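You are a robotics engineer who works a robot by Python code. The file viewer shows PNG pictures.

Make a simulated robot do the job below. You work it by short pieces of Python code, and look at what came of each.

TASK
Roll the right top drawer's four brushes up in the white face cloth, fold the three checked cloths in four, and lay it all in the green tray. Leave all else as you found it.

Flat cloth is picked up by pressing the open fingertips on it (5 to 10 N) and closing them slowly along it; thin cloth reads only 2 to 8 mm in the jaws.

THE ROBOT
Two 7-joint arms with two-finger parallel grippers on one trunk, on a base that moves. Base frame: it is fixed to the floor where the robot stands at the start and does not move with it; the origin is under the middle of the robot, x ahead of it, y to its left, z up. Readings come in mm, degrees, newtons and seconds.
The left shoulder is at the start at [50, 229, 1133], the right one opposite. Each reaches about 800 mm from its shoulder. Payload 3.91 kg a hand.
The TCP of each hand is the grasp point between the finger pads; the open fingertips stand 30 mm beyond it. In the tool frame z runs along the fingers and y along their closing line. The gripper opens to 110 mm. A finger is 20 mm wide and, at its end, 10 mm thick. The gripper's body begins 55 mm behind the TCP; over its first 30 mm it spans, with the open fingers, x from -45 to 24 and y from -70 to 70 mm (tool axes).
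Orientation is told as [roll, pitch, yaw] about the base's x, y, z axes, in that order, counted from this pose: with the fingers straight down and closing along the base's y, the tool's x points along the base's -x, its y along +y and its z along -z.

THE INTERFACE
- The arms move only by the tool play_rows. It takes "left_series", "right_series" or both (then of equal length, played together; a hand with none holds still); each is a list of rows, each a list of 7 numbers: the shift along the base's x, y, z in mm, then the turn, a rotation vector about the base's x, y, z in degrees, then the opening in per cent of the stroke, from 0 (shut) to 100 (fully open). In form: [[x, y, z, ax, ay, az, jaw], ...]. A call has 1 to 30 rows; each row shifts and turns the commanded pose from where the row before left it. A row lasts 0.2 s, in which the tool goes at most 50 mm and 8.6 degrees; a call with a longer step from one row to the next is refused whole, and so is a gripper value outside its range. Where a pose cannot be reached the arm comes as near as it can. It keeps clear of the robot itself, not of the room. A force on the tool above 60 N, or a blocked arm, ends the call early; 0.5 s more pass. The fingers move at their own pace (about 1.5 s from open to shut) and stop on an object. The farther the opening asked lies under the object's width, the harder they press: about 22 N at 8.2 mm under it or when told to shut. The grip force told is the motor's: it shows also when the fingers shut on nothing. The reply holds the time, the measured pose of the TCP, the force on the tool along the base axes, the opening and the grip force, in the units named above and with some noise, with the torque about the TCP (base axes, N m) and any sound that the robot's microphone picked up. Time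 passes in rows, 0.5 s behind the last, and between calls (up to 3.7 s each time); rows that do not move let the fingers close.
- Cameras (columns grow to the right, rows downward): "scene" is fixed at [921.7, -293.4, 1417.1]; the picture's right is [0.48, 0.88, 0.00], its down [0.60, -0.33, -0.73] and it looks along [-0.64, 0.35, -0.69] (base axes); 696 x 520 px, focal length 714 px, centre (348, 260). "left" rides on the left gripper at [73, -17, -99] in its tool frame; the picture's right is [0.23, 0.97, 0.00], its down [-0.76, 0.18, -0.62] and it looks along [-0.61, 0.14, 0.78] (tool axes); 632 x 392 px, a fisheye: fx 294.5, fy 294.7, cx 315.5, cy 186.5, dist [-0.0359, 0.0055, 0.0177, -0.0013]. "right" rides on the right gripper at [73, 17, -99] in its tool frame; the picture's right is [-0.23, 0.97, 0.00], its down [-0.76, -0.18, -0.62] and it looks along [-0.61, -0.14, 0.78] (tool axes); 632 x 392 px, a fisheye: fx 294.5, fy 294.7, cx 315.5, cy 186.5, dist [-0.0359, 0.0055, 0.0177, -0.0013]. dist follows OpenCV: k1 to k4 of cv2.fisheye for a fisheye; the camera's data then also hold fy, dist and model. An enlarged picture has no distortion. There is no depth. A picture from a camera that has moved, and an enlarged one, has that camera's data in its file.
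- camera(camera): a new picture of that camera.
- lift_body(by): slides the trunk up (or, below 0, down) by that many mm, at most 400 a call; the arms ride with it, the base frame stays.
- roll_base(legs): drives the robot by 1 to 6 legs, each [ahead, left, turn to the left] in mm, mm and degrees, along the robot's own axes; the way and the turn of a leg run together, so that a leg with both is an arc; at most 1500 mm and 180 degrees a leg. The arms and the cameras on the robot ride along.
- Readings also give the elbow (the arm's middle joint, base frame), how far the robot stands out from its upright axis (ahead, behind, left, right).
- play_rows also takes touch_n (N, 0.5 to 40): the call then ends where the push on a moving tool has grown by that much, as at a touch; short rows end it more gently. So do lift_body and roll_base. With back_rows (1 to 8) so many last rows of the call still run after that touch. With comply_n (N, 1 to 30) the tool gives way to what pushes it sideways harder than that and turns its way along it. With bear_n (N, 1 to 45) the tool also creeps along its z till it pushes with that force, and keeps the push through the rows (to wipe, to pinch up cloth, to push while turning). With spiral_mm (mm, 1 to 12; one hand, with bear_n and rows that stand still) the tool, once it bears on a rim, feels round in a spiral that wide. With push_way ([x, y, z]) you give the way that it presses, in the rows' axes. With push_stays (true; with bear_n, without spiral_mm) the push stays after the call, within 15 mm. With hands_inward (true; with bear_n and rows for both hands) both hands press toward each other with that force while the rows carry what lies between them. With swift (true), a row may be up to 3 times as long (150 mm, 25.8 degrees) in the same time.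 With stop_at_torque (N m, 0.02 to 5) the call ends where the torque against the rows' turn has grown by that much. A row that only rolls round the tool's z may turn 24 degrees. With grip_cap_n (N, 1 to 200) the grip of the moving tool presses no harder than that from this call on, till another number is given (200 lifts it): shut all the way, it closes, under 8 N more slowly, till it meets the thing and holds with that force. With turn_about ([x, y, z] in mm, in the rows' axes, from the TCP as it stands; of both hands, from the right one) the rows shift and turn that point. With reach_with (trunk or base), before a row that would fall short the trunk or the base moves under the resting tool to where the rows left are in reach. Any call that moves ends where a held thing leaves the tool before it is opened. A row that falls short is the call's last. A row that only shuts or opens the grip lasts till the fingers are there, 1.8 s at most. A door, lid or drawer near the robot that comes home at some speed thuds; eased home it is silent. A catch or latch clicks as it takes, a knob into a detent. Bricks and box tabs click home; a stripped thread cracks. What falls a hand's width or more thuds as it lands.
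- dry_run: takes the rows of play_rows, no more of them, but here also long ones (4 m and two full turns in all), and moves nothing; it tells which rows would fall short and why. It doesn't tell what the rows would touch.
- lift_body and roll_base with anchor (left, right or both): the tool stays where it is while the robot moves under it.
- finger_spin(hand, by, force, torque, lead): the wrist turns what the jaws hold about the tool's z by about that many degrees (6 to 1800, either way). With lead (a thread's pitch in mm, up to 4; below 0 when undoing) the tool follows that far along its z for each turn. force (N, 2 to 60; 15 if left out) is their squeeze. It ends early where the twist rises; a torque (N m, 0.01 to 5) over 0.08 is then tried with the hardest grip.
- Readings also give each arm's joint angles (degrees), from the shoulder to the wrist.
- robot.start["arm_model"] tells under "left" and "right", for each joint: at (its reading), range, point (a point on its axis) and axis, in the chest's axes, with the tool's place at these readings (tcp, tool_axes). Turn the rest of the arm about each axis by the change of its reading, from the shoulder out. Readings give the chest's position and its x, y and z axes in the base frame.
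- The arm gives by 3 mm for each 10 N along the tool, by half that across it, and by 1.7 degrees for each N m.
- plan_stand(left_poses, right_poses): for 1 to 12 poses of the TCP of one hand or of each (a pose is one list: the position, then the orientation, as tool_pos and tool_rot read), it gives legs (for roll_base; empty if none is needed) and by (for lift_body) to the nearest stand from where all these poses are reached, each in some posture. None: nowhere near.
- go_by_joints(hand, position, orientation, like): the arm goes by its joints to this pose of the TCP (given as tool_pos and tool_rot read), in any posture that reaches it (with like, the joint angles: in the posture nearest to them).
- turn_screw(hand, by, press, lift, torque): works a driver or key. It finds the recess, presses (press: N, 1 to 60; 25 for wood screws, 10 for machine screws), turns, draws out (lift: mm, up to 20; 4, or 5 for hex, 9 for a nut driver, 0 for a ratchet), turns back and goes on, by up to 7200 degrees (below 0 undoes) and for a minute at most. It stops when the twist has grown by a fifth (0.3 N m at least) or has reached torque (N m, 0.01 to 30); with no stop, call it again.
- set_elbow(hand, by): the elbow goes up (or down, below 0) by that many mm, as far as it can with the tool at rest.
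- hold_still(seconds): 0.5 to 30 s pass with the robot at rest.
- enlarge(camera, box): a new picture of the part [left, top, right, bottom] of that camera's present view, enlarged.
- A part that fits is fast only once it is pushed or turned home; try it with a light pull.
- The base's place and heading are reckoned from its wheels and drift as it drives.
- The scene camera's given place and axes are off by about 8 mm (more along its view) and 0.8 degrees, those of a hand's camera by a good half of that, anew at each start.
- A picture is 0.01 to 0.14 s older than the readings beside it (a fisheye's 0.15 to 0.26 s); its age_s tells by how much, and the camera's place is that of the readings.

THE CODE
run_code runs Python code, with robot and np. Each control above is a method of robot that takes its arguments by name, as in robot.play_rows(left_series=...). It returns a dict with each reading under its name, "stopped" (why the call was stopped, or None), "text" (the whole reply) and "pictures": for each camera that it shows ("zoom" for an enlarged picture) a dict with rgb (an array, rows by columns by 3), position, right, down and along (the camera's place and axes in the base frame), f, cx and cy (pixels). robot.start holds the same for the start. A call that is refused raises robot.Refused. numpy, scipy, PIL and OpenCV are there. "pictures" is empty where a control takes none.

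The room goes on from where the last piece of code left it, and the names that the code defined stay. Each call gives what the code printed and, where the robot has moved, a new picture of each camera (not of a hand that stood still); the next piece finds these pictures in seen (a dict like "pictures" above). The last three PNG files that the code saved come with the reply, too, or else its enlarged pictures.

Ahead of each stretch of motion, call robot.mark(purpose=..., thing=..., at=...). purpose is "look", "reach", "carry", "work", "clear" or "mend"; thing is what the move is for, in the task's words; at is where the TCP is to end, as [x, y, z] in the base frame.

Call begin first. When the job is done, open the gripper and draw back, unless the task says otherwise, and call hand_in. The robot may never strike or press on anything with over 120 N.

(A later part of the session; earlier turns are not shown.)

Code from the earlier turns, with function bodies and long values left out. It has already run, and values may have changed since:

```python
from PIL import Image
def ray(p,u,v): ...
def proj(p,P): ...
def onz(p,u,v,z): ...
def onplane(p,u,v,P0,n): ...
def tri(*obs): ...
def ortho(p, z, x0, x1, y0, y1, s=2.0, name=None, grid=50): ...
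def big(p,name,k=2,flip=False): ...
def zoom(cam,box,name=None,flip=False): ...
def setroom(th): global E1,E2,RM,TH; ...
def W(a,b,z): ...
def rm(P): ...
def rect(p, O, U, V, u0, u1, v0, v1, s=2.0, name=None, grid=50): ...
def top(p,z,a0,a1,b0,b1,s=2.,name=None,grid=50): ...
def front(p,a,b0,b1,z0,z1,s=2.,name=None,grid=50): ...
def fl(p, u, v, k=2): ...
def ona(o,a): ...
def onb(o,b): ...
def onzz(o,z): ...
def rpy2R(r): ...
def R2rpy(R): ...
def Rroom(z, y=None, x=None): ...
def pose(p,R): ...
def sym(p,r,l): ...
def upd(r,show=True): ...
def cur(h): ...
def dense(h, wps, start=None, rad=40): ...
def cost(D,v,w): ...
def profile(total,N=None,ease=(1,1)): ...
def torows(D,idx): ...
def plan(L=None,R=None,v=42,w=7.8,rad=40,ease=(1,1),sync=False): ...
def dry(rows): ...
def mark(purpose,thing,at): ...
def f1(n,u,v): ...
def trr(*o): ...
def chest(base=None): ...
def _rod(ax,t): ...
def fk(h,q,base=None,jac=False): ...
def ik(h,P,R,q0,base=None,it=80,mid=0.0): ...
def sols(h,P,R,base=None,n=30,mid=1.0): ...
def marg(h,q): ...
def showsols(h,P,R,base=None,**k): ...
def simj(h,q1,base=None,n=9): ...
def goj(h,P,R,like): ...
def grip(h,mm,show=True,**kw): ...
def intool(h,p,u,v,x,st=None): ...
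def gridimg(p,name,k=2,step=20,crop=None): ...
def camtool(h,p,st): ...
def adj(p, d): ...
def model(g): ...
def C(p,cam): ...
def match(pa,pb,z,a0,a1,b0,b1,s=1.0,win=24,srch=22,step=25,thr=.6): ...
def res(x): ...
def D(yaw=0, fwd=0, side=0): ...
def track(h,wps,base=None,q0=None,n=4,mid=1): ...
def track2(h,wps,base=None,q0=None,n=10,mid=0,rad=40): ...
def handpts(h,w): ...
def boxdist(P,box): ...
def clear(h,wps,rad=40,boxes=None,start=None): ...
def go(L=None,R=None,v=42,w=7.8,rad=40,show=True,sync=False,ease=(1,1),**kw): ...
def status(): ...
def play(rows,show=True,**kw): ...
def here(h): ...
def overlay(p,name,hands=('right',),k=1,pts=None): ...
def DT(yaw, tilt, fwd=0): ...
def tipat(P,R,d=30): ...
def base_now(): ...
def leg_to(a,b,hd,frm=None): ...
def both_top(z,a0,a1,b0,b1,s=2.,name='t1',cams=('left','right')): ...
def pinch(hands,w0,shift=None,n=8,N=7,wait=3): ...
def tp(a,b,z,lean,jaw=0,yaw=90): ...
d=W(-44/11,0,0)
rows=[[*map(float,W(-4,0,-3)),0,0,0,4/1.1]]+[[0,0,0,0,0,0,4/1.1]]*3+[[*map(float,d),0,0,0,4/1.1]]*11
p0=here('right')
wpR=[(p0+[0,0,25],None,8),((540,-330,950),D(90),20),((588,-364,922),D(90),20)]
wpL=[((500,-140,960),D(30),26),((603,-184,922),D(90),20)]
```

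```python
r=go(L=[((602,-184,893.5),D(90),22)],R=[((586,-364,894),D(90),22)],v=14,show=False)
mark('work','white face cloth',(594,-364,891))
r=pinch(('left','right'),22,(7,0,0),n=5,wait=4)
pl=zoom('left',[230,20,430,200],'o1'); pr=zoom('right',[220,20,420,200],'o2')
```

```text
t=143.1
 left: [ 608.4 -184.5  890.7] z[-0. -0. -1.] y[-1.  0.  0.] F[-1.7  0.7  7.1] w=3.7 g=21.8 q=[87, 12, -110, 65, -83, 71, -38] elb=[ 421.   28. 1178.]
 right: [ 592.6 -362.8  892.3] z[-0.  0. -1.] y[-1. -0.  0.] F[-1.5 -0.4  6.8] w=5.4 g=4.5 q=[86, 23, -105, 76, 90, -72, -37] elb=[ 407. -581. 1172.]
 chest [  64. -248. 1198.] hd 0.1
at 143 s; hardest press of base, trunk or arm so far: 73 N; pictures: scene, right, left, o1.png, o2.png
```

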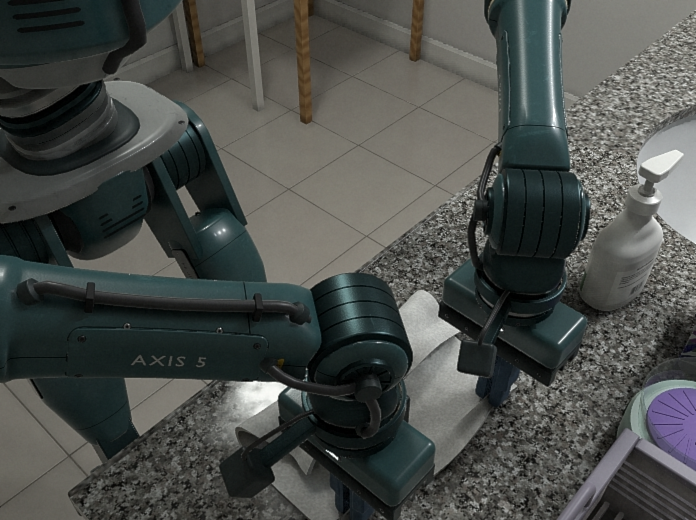

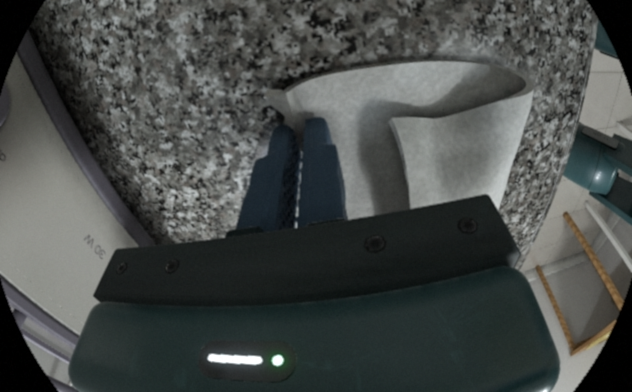

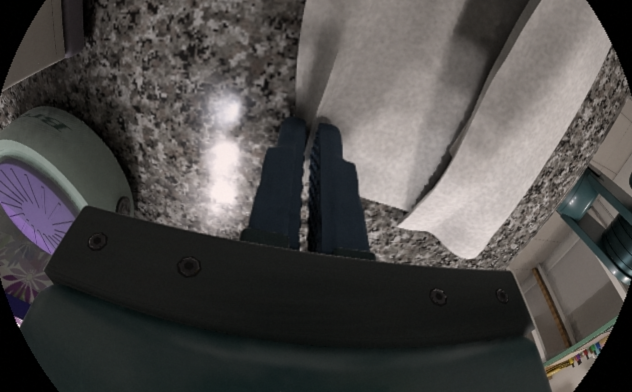

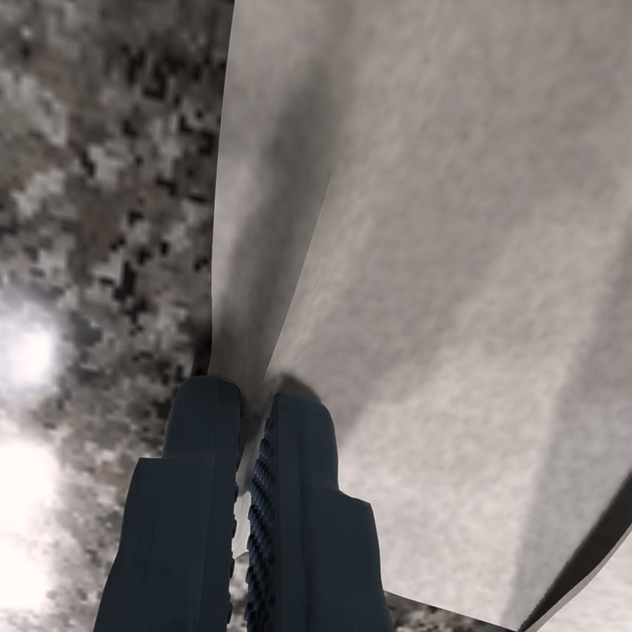

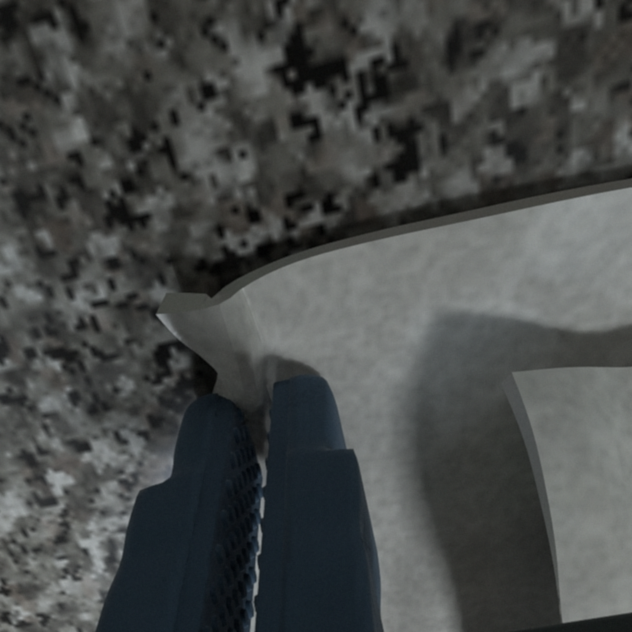

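```python
wpL=[tp(590,-183,892,5),tp(555,-181,914,15),tp(515,-179,908,28),tp(480,-178,899,40),tp(462,-178,888,45)]
wpR=[tp(580,-364,892,5),tp(555,-363,912,15),tp(522,-361,907,28),tp(492,-360,897,40),tp(474,-360,886,45)]
for h,wp in(('right',wpR),('left',wpL)):
    Q,E=track2(h,wp); print(h,E.max().round(1),Q[-1].round())
mark('work','white face cloth',wpR[-1][0])
r=go(L=wpL,R=wpR,v=12,w=4,rad=20,sync=True)
pl=zoom('left',[230,0,480,200],'o1'); pr=zoom('right',[200,0,450,200],'o2'); p=zoom('scene',[180,270,500,510],'o3')
```

```text
right 0.1 [  83.   33. -121.  132.   18.  -87.   26.]
left 0.2 [  91.   17. -127.  130. -153.   88.   39.]
t=147.3
 left: [ 441.3 -178.3  907.7] z[ 0.71 -0.01 -0.7 ] y[-0.7  -0.01 -0.71] F[ 0.1 -3.7  1.9] w=3.6 g=22.1 q=[91, 18, -128, 130, -155, 87, 40] elb=[ 415.   60. 1192.]
 right: [ 453.4 -359.9  904.9] z[ 0.71  0.01 -0.7 ] y[-0.7   0.   -0.71] F[0.8 3.3 2.4] w=4.8 g=2.0 q=[83, 33, -122, 132, 17, -86, 27] elb=[ 382. -631. 1156.]
 chest [  65. -248. 1199.] hd 0.1
at 148 s; hardest press of base, trunk or arm so far: 73 N; pictures: scene, right, left, o1.png, o2.png, o3.png
```

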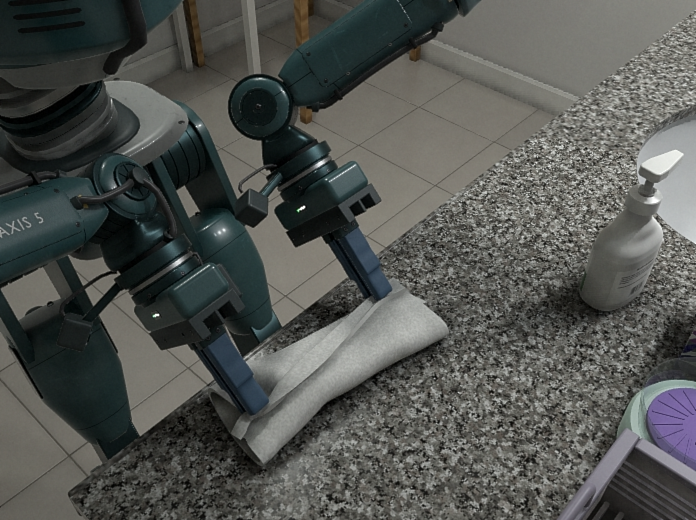

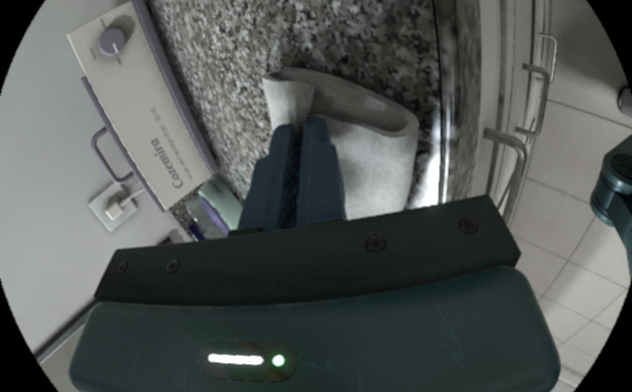

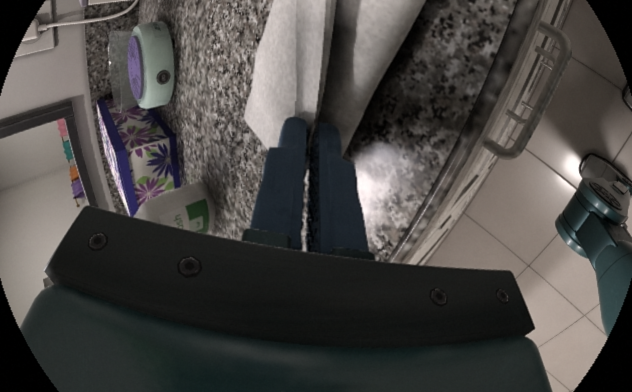

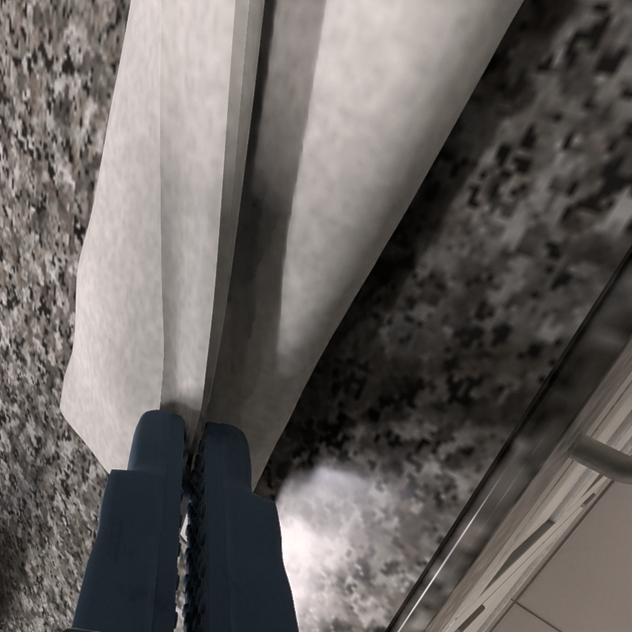

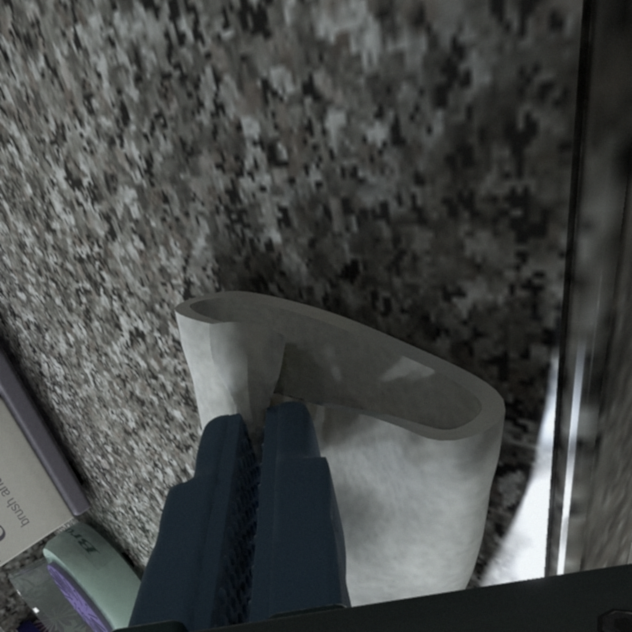

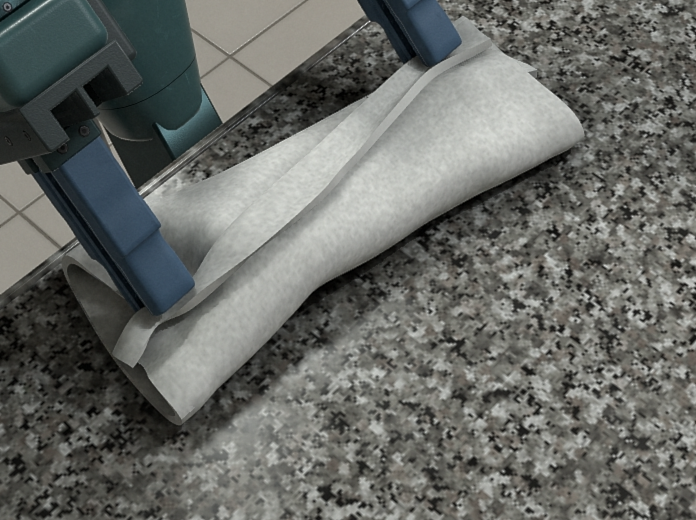

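```python
c=C(p,'scene')
print('far outline',[onzz((c,u,v),872) for u,v in((183,422),(250,355),(320,285),(400,245),(490,192),(583,135))])
print('near outline',[onzz((c,u,v),880) for u,v in((65,262),(160,200),(250,155),(340,115),(420,62))])
c=C(pr,'right'); print('right end',[onb((c,u,v),-392) for u,v in((178,310),(230,295),(330,325),(440,365),(503,410),(460,436),(380,420),(320,405),(275,395),(285,345),(215,322))])
im=top(C(zoom('scene',[180,270,500,510]),'scene'),880,400,580,-430,-120,3,None); Image.fromarray(im).save('t1.png')
p=zoom('scene',[195,370,295,480],'o1'); p=zoom('scene',[370,265,470,350],'o2')
```

```text
far outline [array([ 519.7, -391.7,  872. ]), array([ 517.4, -352.7,  872. ]), array([ 514.8, -308.9,  872. ]), array([ 525.8, -270.6,  872. ]), array([ 536.1, -221.9,  872. ]), array([ 546.6, -167.1,  872. ])]
near outline [array([ 431.8, -377.3,  880. ]), array([ 436.7, -328.2,  880. ]), array([ 447.4, -283.8,  880. ]), array([ 460.9, -239.2,  880. ]), array([ 466. , -189.2,  880. ])]
right end [array([ 495.1, -392. ,  883.6]), array([ 487.5, -392. ,  872.6]), array([ 445.4, -392. ,  881.6]), array([ 414.9, -392. ,  889.9]), array([ 399.5, -392. ,  898.5]), array([ 401. , -392. ,  906.1]), array([ 413.1, -392. ,  906.9]), array([ 424.5, -392. ,  906.9]), array([ 434.3, -392. ,  907.2]), array([ 448. , -392. ,  891.6]), array([ 475.9, -392. ,  886.8])]
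at 148 s; hardest press of base, trunk or arm so far: 73 N; pictures: t1.png, o1.png, o2.png
```

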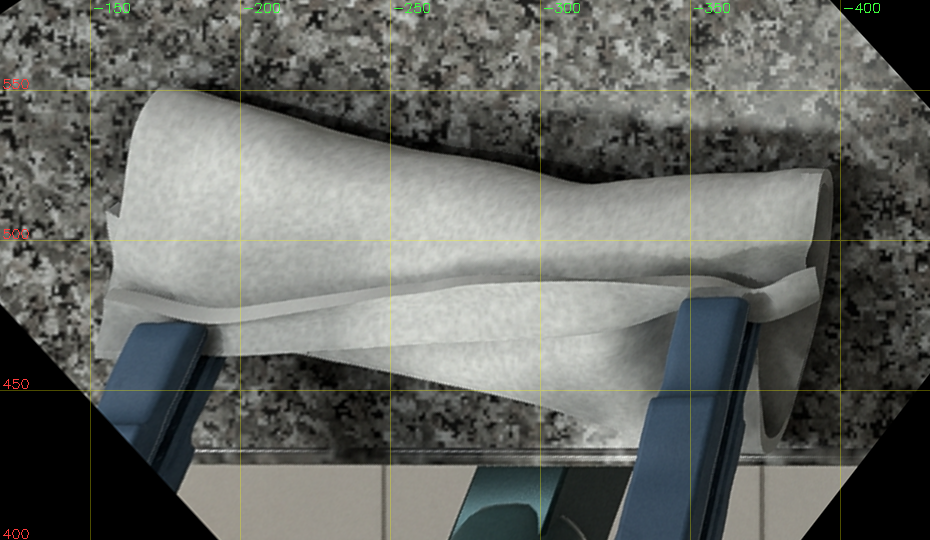

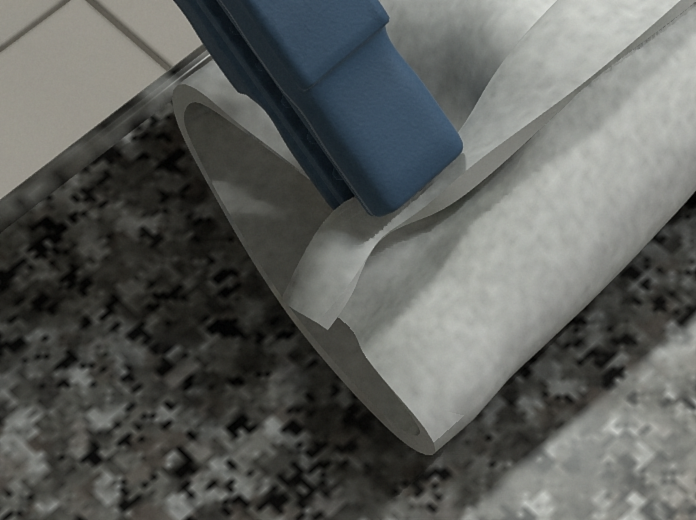

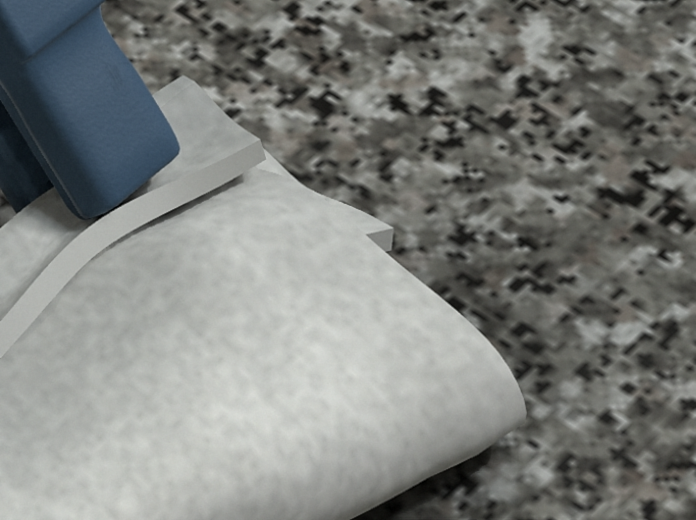

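```python
wpL=[tp(458,-180,901,45),tp(432,-180,903,45)]
wpR=[tp(472,-358,905,45),tp(444,-358,908,45)]
for h,wp in(('right',wpR),('left',wpL)):
    Q,E=track2(h,wp); print(h,E.max().round(1),Q[-1].round())
mark('work','white face cloth',wpR[-1][0])
r=go(L=wpL,R=wpR,v=8,w=4,rad=10,sync=True)
pr=zoom('right',[200,0,450,200],'o2'); p=zoom('scene',[160,250,480,490],'o3')
im=top(C(p,'scene'),880,390,580,-430,-120,3,'t1')
```

```text
right 0.0 [  84.   32. -121.  139.   20.  -93.   29.]
left 0.0 [  91.   15. -126.  135. -152.   94.   42.]
t=150.1
 left: [ 411.5 -178.9  922. ] z[ 0.71  0.01 -0.71] y[-0.71  0.01 -0.71] F[-0.2 -1.   0.5] w=3.6 g=21.8 q=[91, 15, -126, 135, -151, 94, 42] elb=[ 418.   46. 1194.]
 right: [ 422.8 -359.1  927.5] z[ 0.71 -0.01 -0.71] y[-0.71 -0.   -0.71] F[ 0.6  0.8 -0.4] w=2.9 g=21.9 q=[84, 32, -120, 139, 20, -94, 28] elb=[ 385. -625. 1158.]
 chest [  65. -248. 1199.] hd 0.1
at 150 s; hardest press of base, trunk or arm so far: 73 N; pictures: scene, right, left, o2.png, o3.png, t1.png
```

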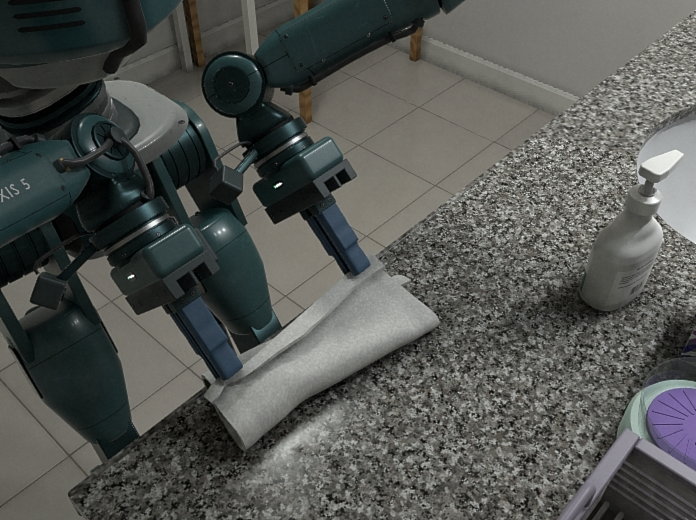

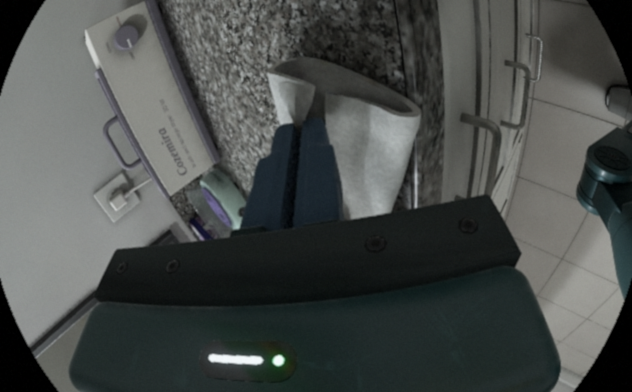

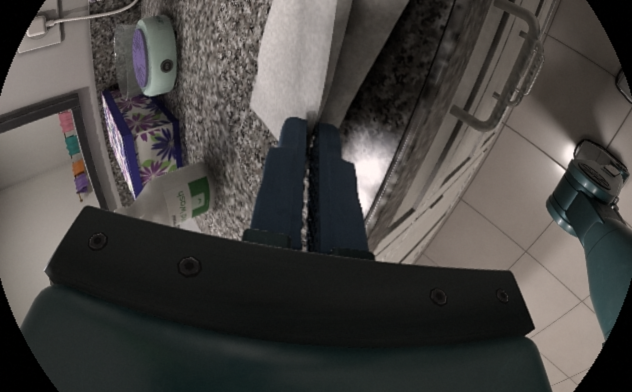

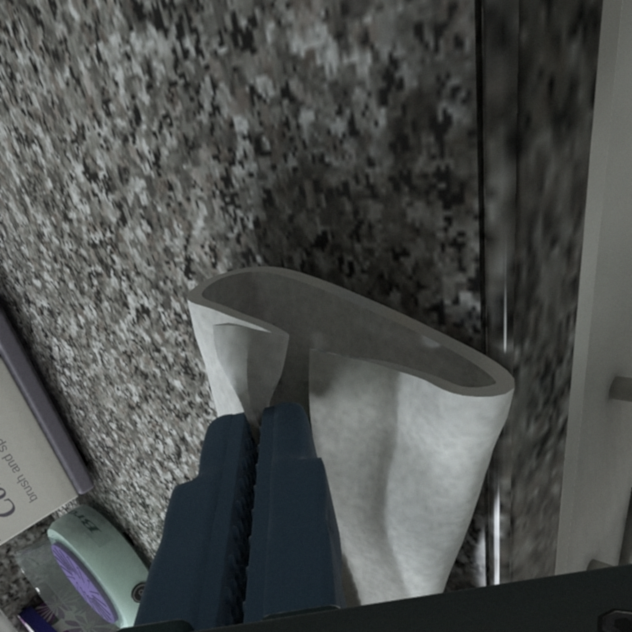

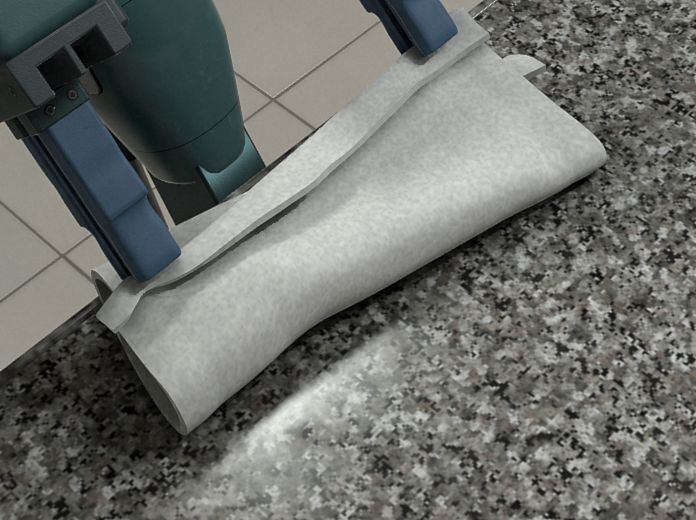

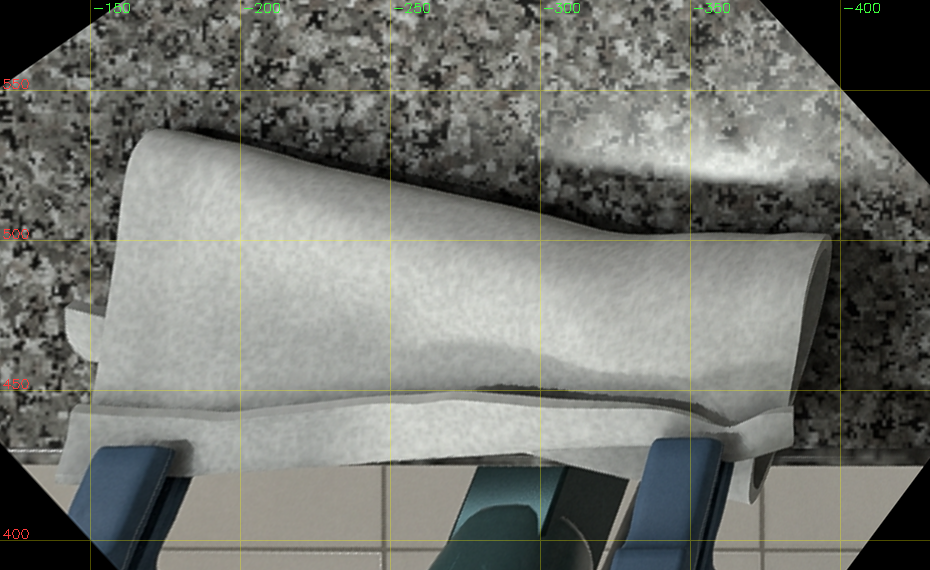

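```python
wpL=[tp(480,-181,915,35),tp(545,-182,915,15),tp(595,-183,880,3),tp(632,-184,869,0)]
wpR=[tp(485,-358,918,35),tp(540,-360,912,15),tp(585,-361,880,3),tp(634,-362,869,0)]
mark('mend','white face cloth',wpR[-1][0])
r=go(L=wpL,R=wpR,v=12,w=4,rad=20,sync=True)
p=zoom('scene',[160,250,480,490],'o3')
both_top(874,400,680,-430,-120,2.5)
```

```text
t=155.1
 left: [ 631.8 -183.4  899.1] z[ 0.01 -0.   -1.  ] y[-1.   -0.   -0.01] F[-0.2 -0.   0.5] w=3.6 g=21.9 q=[87, 10, -109, 58, -82, 72, -42] elb=[ 422.   15. 1178.]
 right: [ 633.8 -361.7  898.7] z[-0.   -0.01 -1.  ] y[-1.  0.  0.] F[-0.4 -0.1  0.1] w=2.6 g=21.8 q=[85, 18, -104, 62, 93, -75, -45] elb=[ 416. -551. 1168.]
 chest [  65. -248. 1199.] hd 0.1
at 155 s; hardest press of base, trunk or arm so far: 73 N; pictures: scene, right, left, o3.png, t1.png
```

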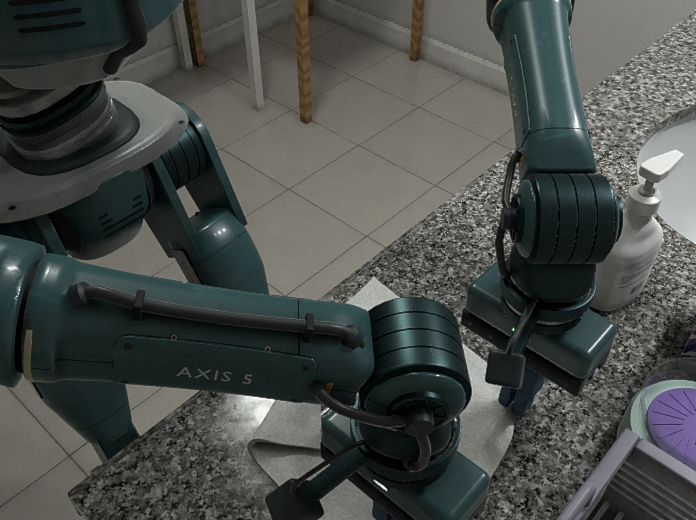

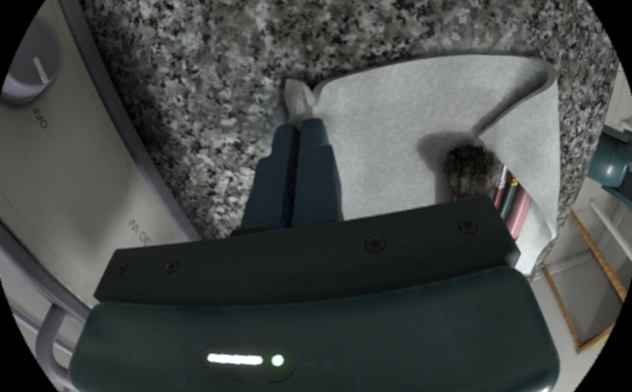

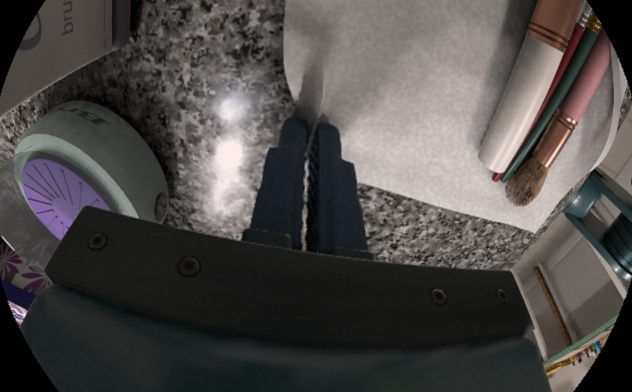

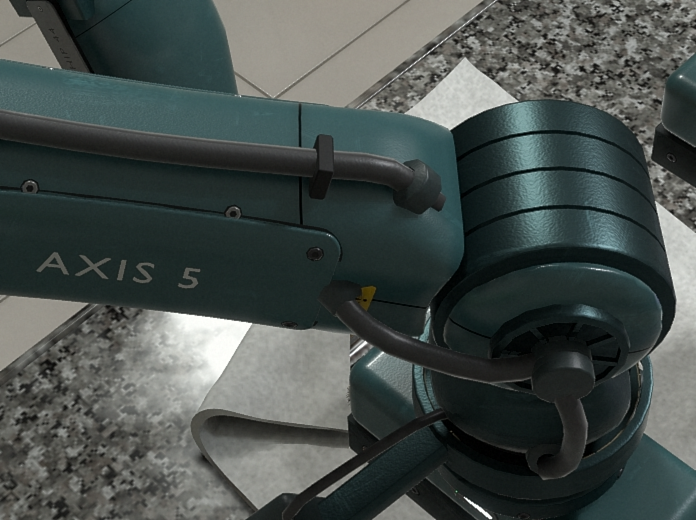

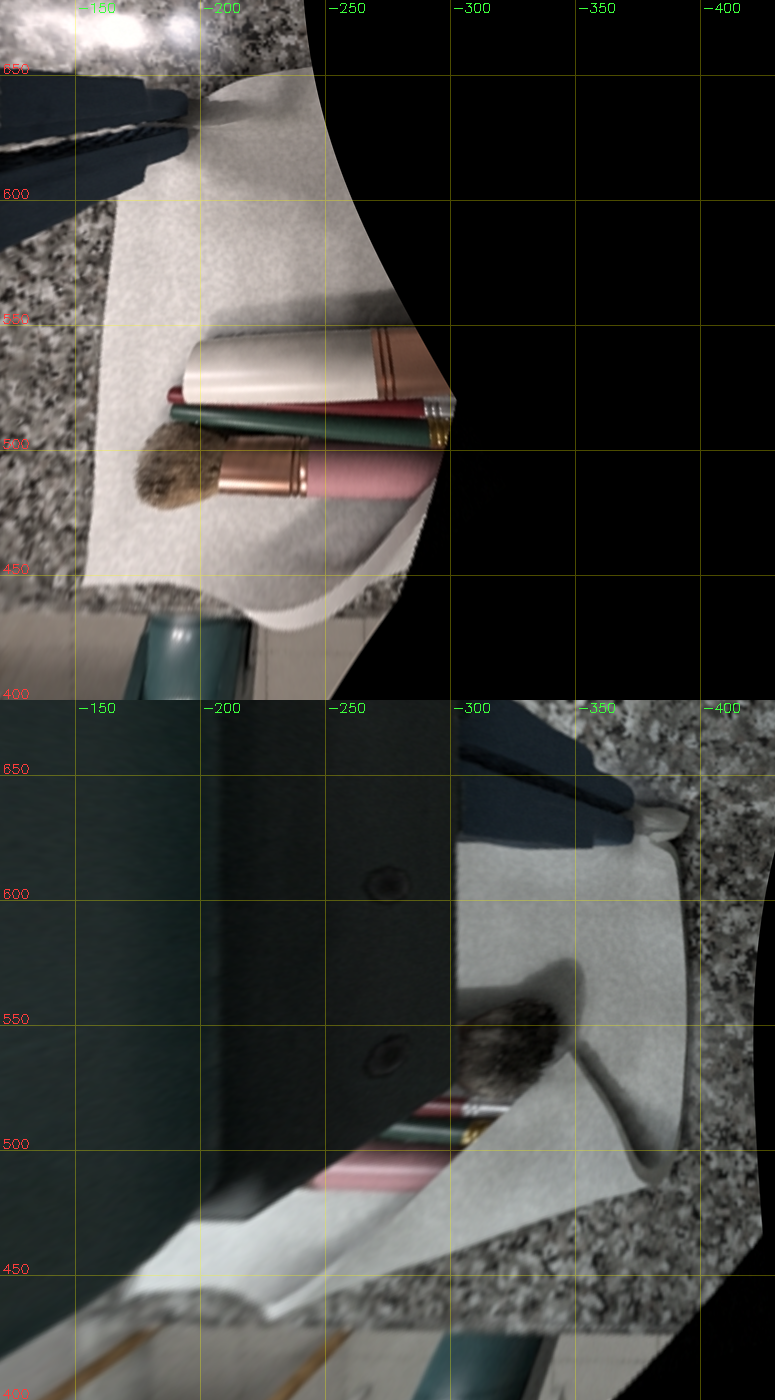

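```python
pr=zoom('right',[410,30,600,260],'o2'); p=zoom('scene',[230,380,340,490],'o1'); pl=zoom('left',[450,0,632,260],'o3')
c=C(pr,'right'); print(rm(c['position']))
cs=C(robot.camera(camera='scene')['pictures']['scene'],'scene'); print('near-left corner',onzz((cs,374,277),863), 'fold right end',onzz((cs,249,441),880))
```

```text
[ 611.0218306  -431.92071163 1002.33624512]
near-left corner [ 435.3 -152.1  863. ] fold right end [ 497.4 -387.7  880. ]
at 155 s; hardest press of base, trunk or arm so far: 73 N; pictures: o2.png, o1.png, o3.png
```

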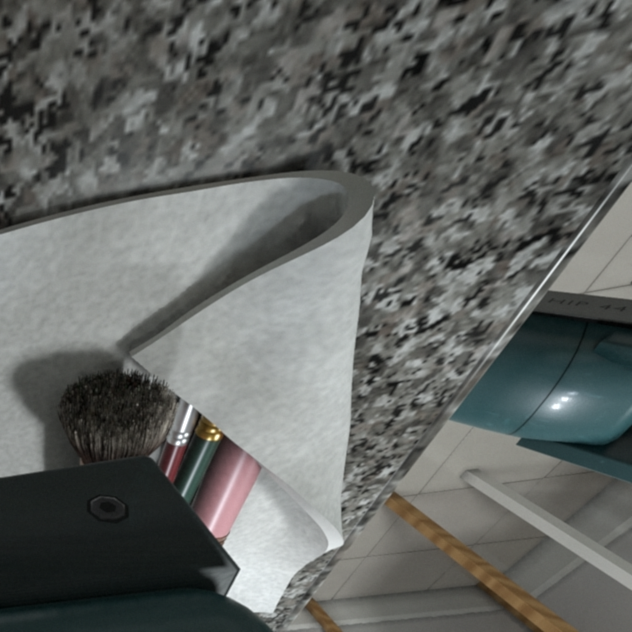

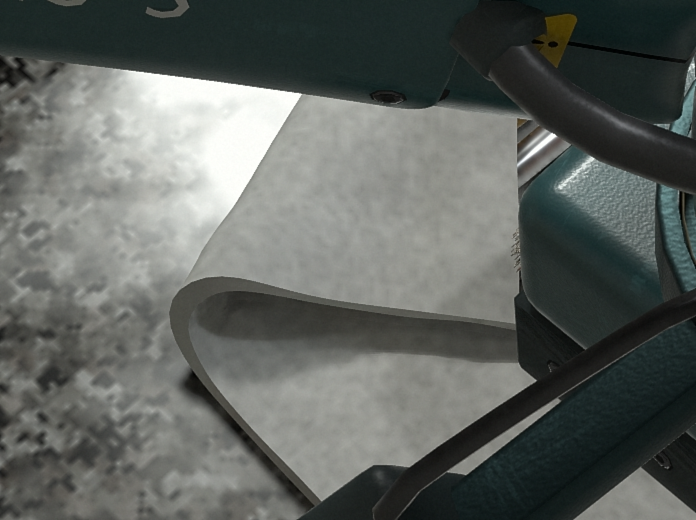

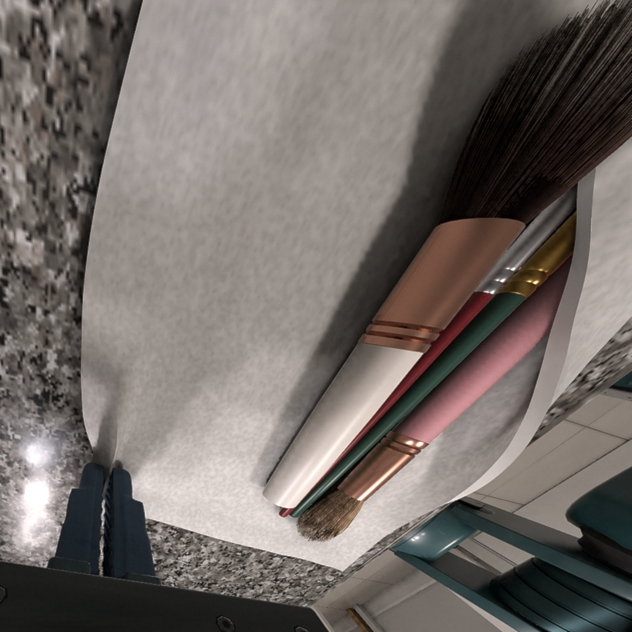

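```python
cl_,cr_=C(pl,'left'),C(pr,'right')
for u,v in((440,503),(490,475),(525,430),(555,360),(575,290)): print('L',[onzz((cl_,u,v),z) for z in(865,875,885)])
for u,v in((275,600),(300,565),(333,545),(310,515),(262,468)): print('R',[onzz((cr_,u,v),z) for z in(865,875,885)])
mark('mend','white face cloth',(645,-362,893))
rows=[[0,0,-3.5,0,0,0,0]]*2+[[*map(float,W(2.5,0,0)),0,0,0,(4+20*(i+1)/4)/1.1] for i in range(4)]
r=play({'left_series':rows,'right_series':rows},show=False)
pl_,pr_=here('left'),here('right')
mark('reach','white face cloth, near edge',(436,-224,895))
r=go(L=[(pl_+[-5,0,50],None,24),((490,-55,965),D(90),24)],R=[(pr_+[-5,0,50],None,24),((520,-300,960),D(90),34),((440,-226,935),D(90),40)],rad=30)
pr=zoom('right',[200,0,450,220],'o2'); p=zoom('scene',[230,270,450,440],'o1')
```

```text
L [array([ 423.2, -213.6,  865. ]), array([ 440.5, -216.5,  875. ]), array([ 457.7, -219.5,  885. ])]
L [array([ 415.7, -235.3,  865. ]), array([ 433.6, -236.5,  875. ]), array([ 451.5, -237.8,  885. ])]
L [array([ 428.2, -258.5,  865. ]), array([ 445.1, -257.9,  875. ]), array([ 462. , -257.3,  885. ])]
L [array([ 453. , -283.3,  865. ]), array([ 468. , -280.8,  875. ]), array([ 482.9, -278.2,  885. ])]
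L [array([ 475. , -300.8,  865. ]), array([ 488.2, -296.9,  875. ]), array([ 501.4, -293. ,  885. ])]
R [array([ 433.4, -167.9,  865. ]), array([ 446.4, -187.1,  875. ]), array([ 459.3, -206.3,  885. ])]
R [array([ 432.5, -199.8,  865. ]), array([ 445.5, -216.7,  875. ]), array([ 458.5, -233.6,  885. ])]
R [array([ 423.3, -214. ,  865. ]), array([ 437. , -229.8,  875. ]), array([ 450.7, -245.7,  885. ])]
R [array([ 442.6, -239.9,  865. ]), array([ 454.9, -253.8,  875. ]), array([ 467.2, -267.8,  885. ])]
R [array([ 473.3, -275.7,  865. ]), array([ 483.3, -287. ,  875. ]), array([ 493.4, -298.4,  885. ])]
t=159.1
 left: [490.1 -54.9 965. ] z[-0. -0. -1.] y[-1.  0. -0.] F[-0.3 -0.1  0.3] w=24.1 g=0.0 q=[103, 46, -114, 111, -87, 73, -28] elb=[ 340.  191. 1241.]
 right: [ 440.1 -226.7  933.9] z[ 0.  0. -1.] y[-1.    0.01 -0.  ] F[-0.1 -0.4 -0.3] w=41.1 g=0.1 q=[91, 11, -105, 102, 88, -76, 1] elb=[ 423. -518. 1199.]
 chest [  65. -248. 1198.] hd 0.1
at 159 s; hardest press of base, trunk or arm so far: 73 N; pictures: scene, right, left, o2.png, o1.png
```

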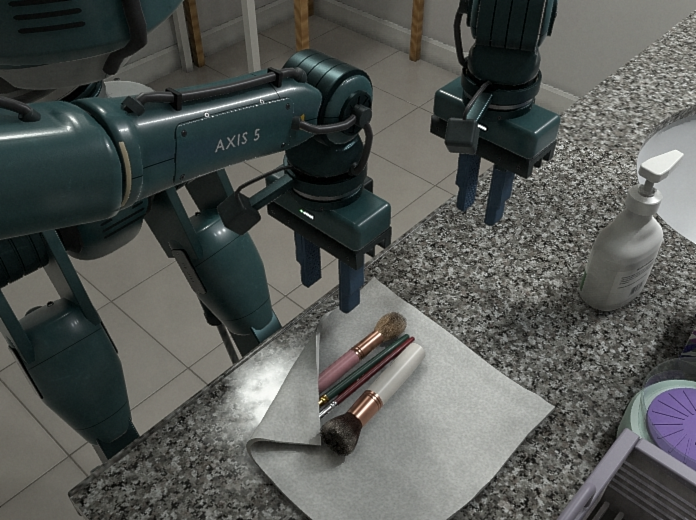

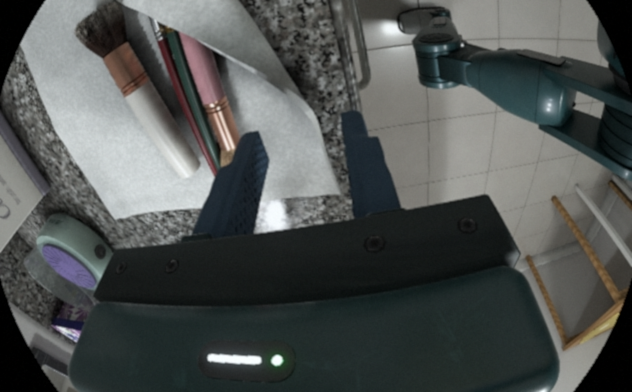

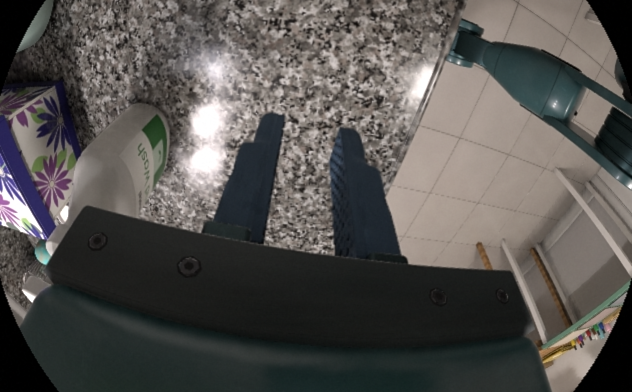

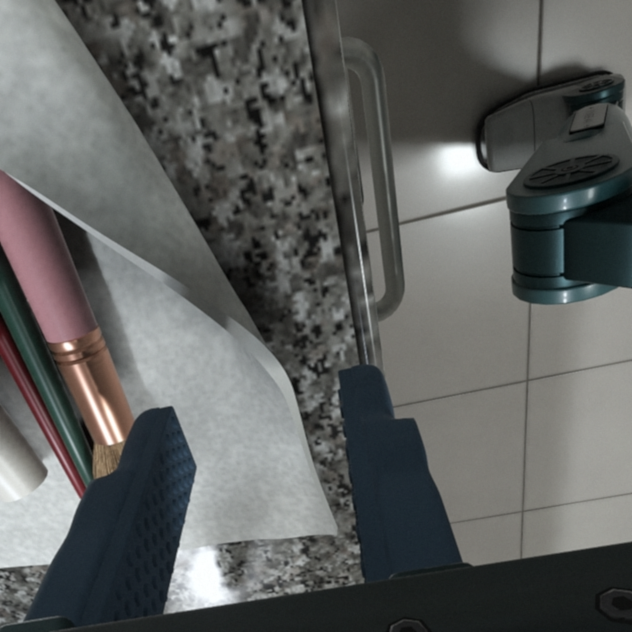

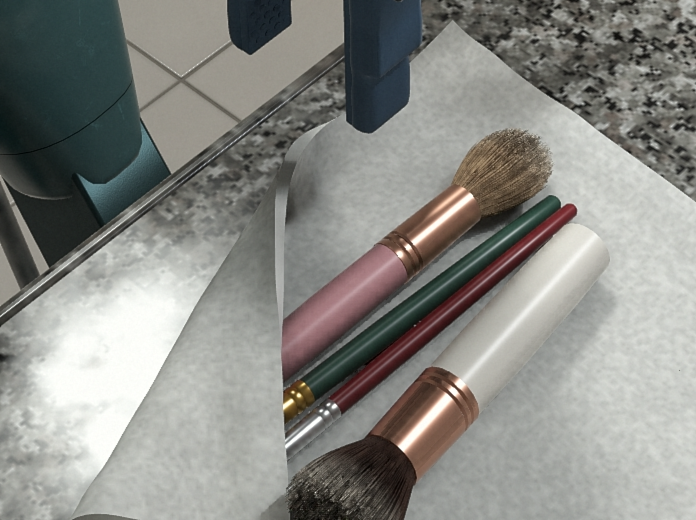

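```python
r=go(R=[((447,-248,925),D(90),40),((447,-248,900),D(90),40)],v=12,rad=8,show=False)
r=play({'right_series':[[*map(float,W(.6,0,0)),0,0,0,40*(1-(i+1)/5)/1.1] for i in range(5)]+[[0,0,0,0,0,0,0]]})
pr=zoom('right',[160,0,450,220],'o2'); p=zoom('scene',[230,270,450,470],'o1')
```

```text
t=162.8
 left: [490.1 -54.9 964.8] z[-0. -0. -1.] y[-1.  0. -0.] F[-0.4 -0.2  0.4] w=24.1 g=0.1 q=[103, 46, -114, 111, -87, 73, -28] elb=[ 340.  191. 1241.]
 right: [ 449.9 -247.9  899.7] z[-0. -0. -1.] y[-1. -0.  0.] F[0. 0. 0.] w=3.1 g=22.2 q=[88, 14, -107, 101, 84, -73, -2] elb=[ 420. -533. 1180.]
 chest [  65. -248. 1198.] hd 0.1
at 163 s; hardest press of base, trunk or arm so far: 73 N; pictures: scene, right, o2.png, o1.png
```

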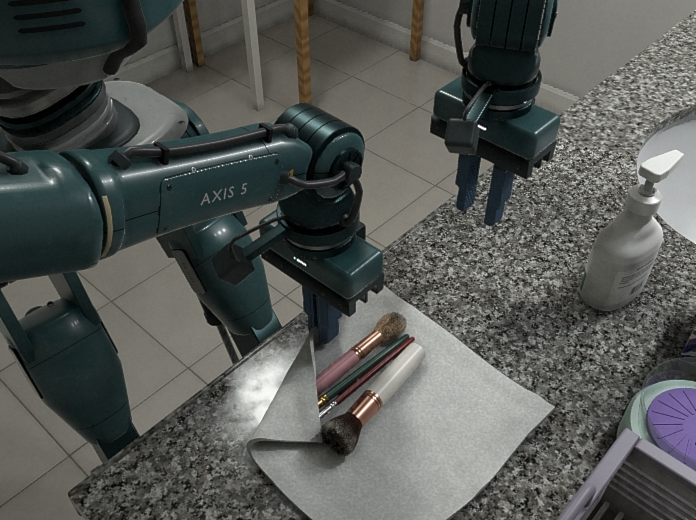

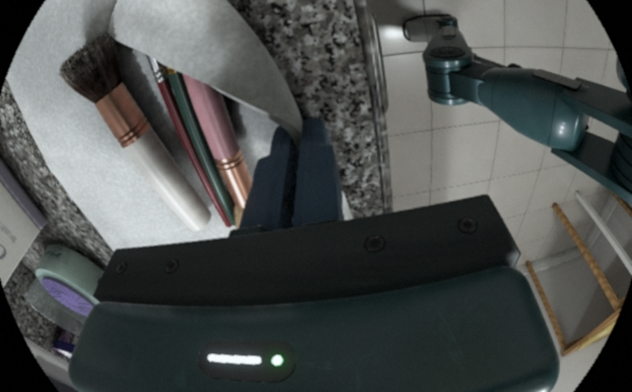

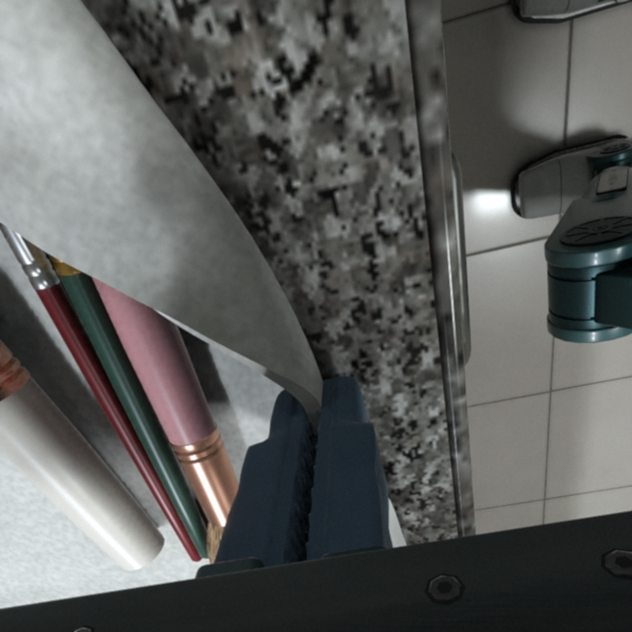

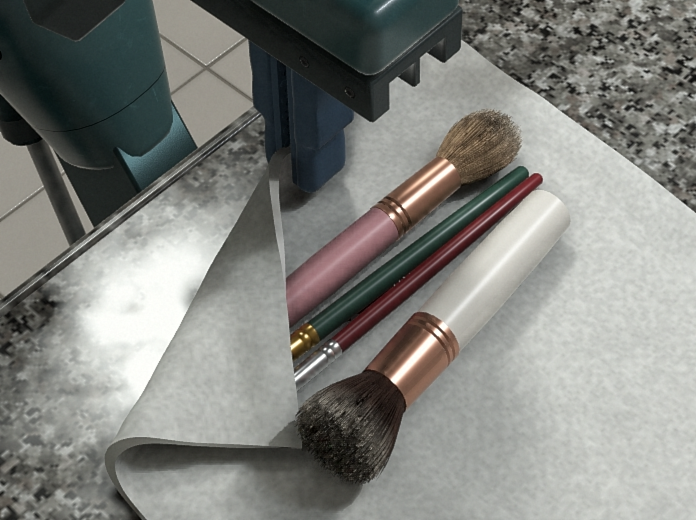

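```python
wp=[tp(462,-252,900,-5),tp(490,-258,922,-12),tp(515,-262,925,-18)]
mark('work','white face cloth',wp[-1][0])
r=go(R=wp,v=11,w=4,rad=15)
pr=zoom('right',[130,0,420,220],'o2'); p=zoom('scene',[230,290,470,490],'o1')
```

```text
t=165.5
 left: [490.1 -55.  964.8] z[-0. -0. -1.] y[-1.  0. -0.] F[-0.3 -0.2  0.3] w=24.1 g=0.1 q=[102, 46, -114, 111, -87, 73, -28] elb=[ 340.  191. 1241.]
 right: [ 524.  -261.8  953.7] z[-0.3  -0.01 -0.95] y[-0.95 -0.    0.3 ] F[-0.3 -0.1 -0.1] w=2.7 g=22.0 q=[88, 10, -99, 72, 106, -89, -30] elb=[ 423. -512. 1185.]
 chest [  65. -248. 1200.] hd 0.1
at 166 s; hardest press of base, trunk or arm so far: 73 N; pictures: scene, right, o2.png, o1.png
```

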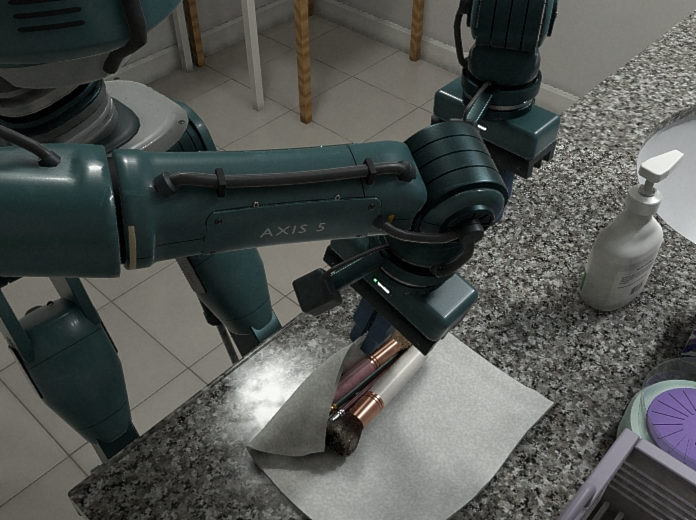

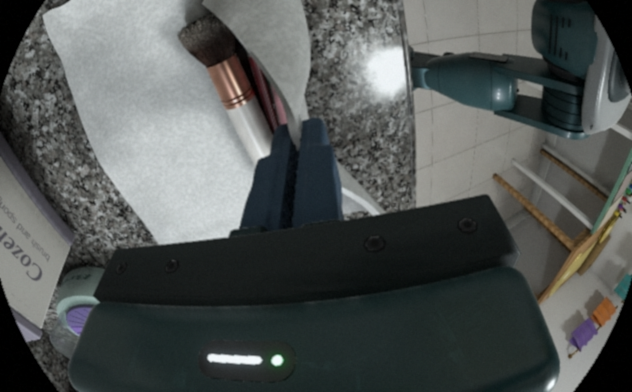

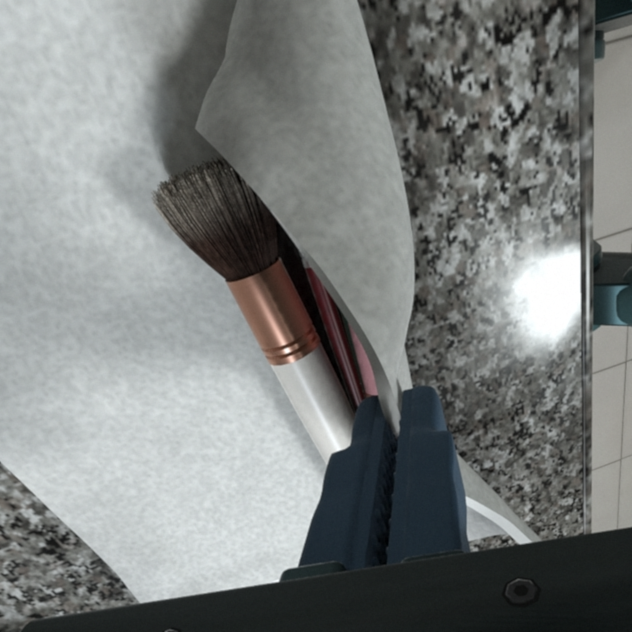

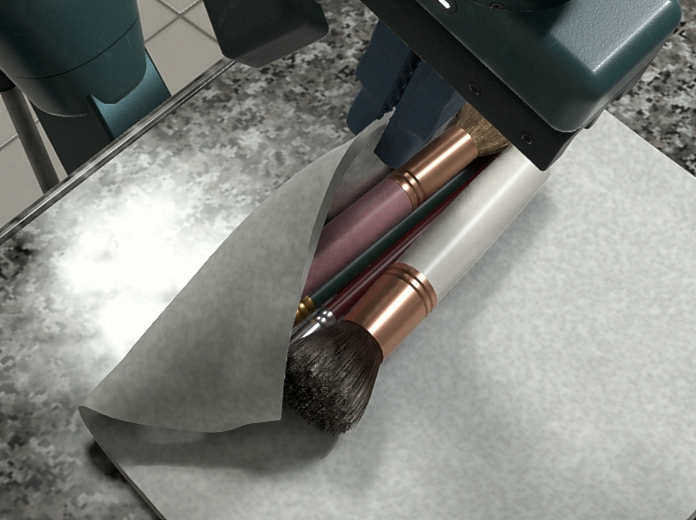

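```python
wp=[tp(545,-262,921,-24),tp(568,-262,903,-28)]
Q,E=track2('right',wp); print(E.max().round(1),Q[-1].round())
mark('work','white face cloth',wp[-1][0])
r=go(R=wp,v=10,w=4,rad=15)
pr=zoom('right',[130,0,420,220],'o2'); p=zoom('scene',[230,290,470,490],'o1'); pl=zoom('left',[200,0,460,40],'o3')
```

```text
0.2 [  82.   -9. -100.   25.  110. -102.  -56.]
t=167.9
 left: [490.1 -54.9 964.8] z[-0. -0. -1.] y[-1.  0. -0.] F[-0.2 -0.   0.3] w=24.1 g=0.0 q=[102, 46, -114, 111, -87, 73, -28] elb=[ 340.  191. 1241.]
 right: [ 581.9 -261.8  930.1] z[-0.47  0.   -0.88] y[-0.88 -0.    0.47] F[-0.3  0.   0.4] w=2.7 g=22.2 q=[82, -8, -99, 25, 109, -103, -56] elb=[ 415. -411. 1152.]
 chest [  65. -248. 1200.] hd 0.1
at 168 s; hardest press of base, trunk or arm so far: 73 N; pictures: scene, right, o2.png, o1.png, o3.png
```

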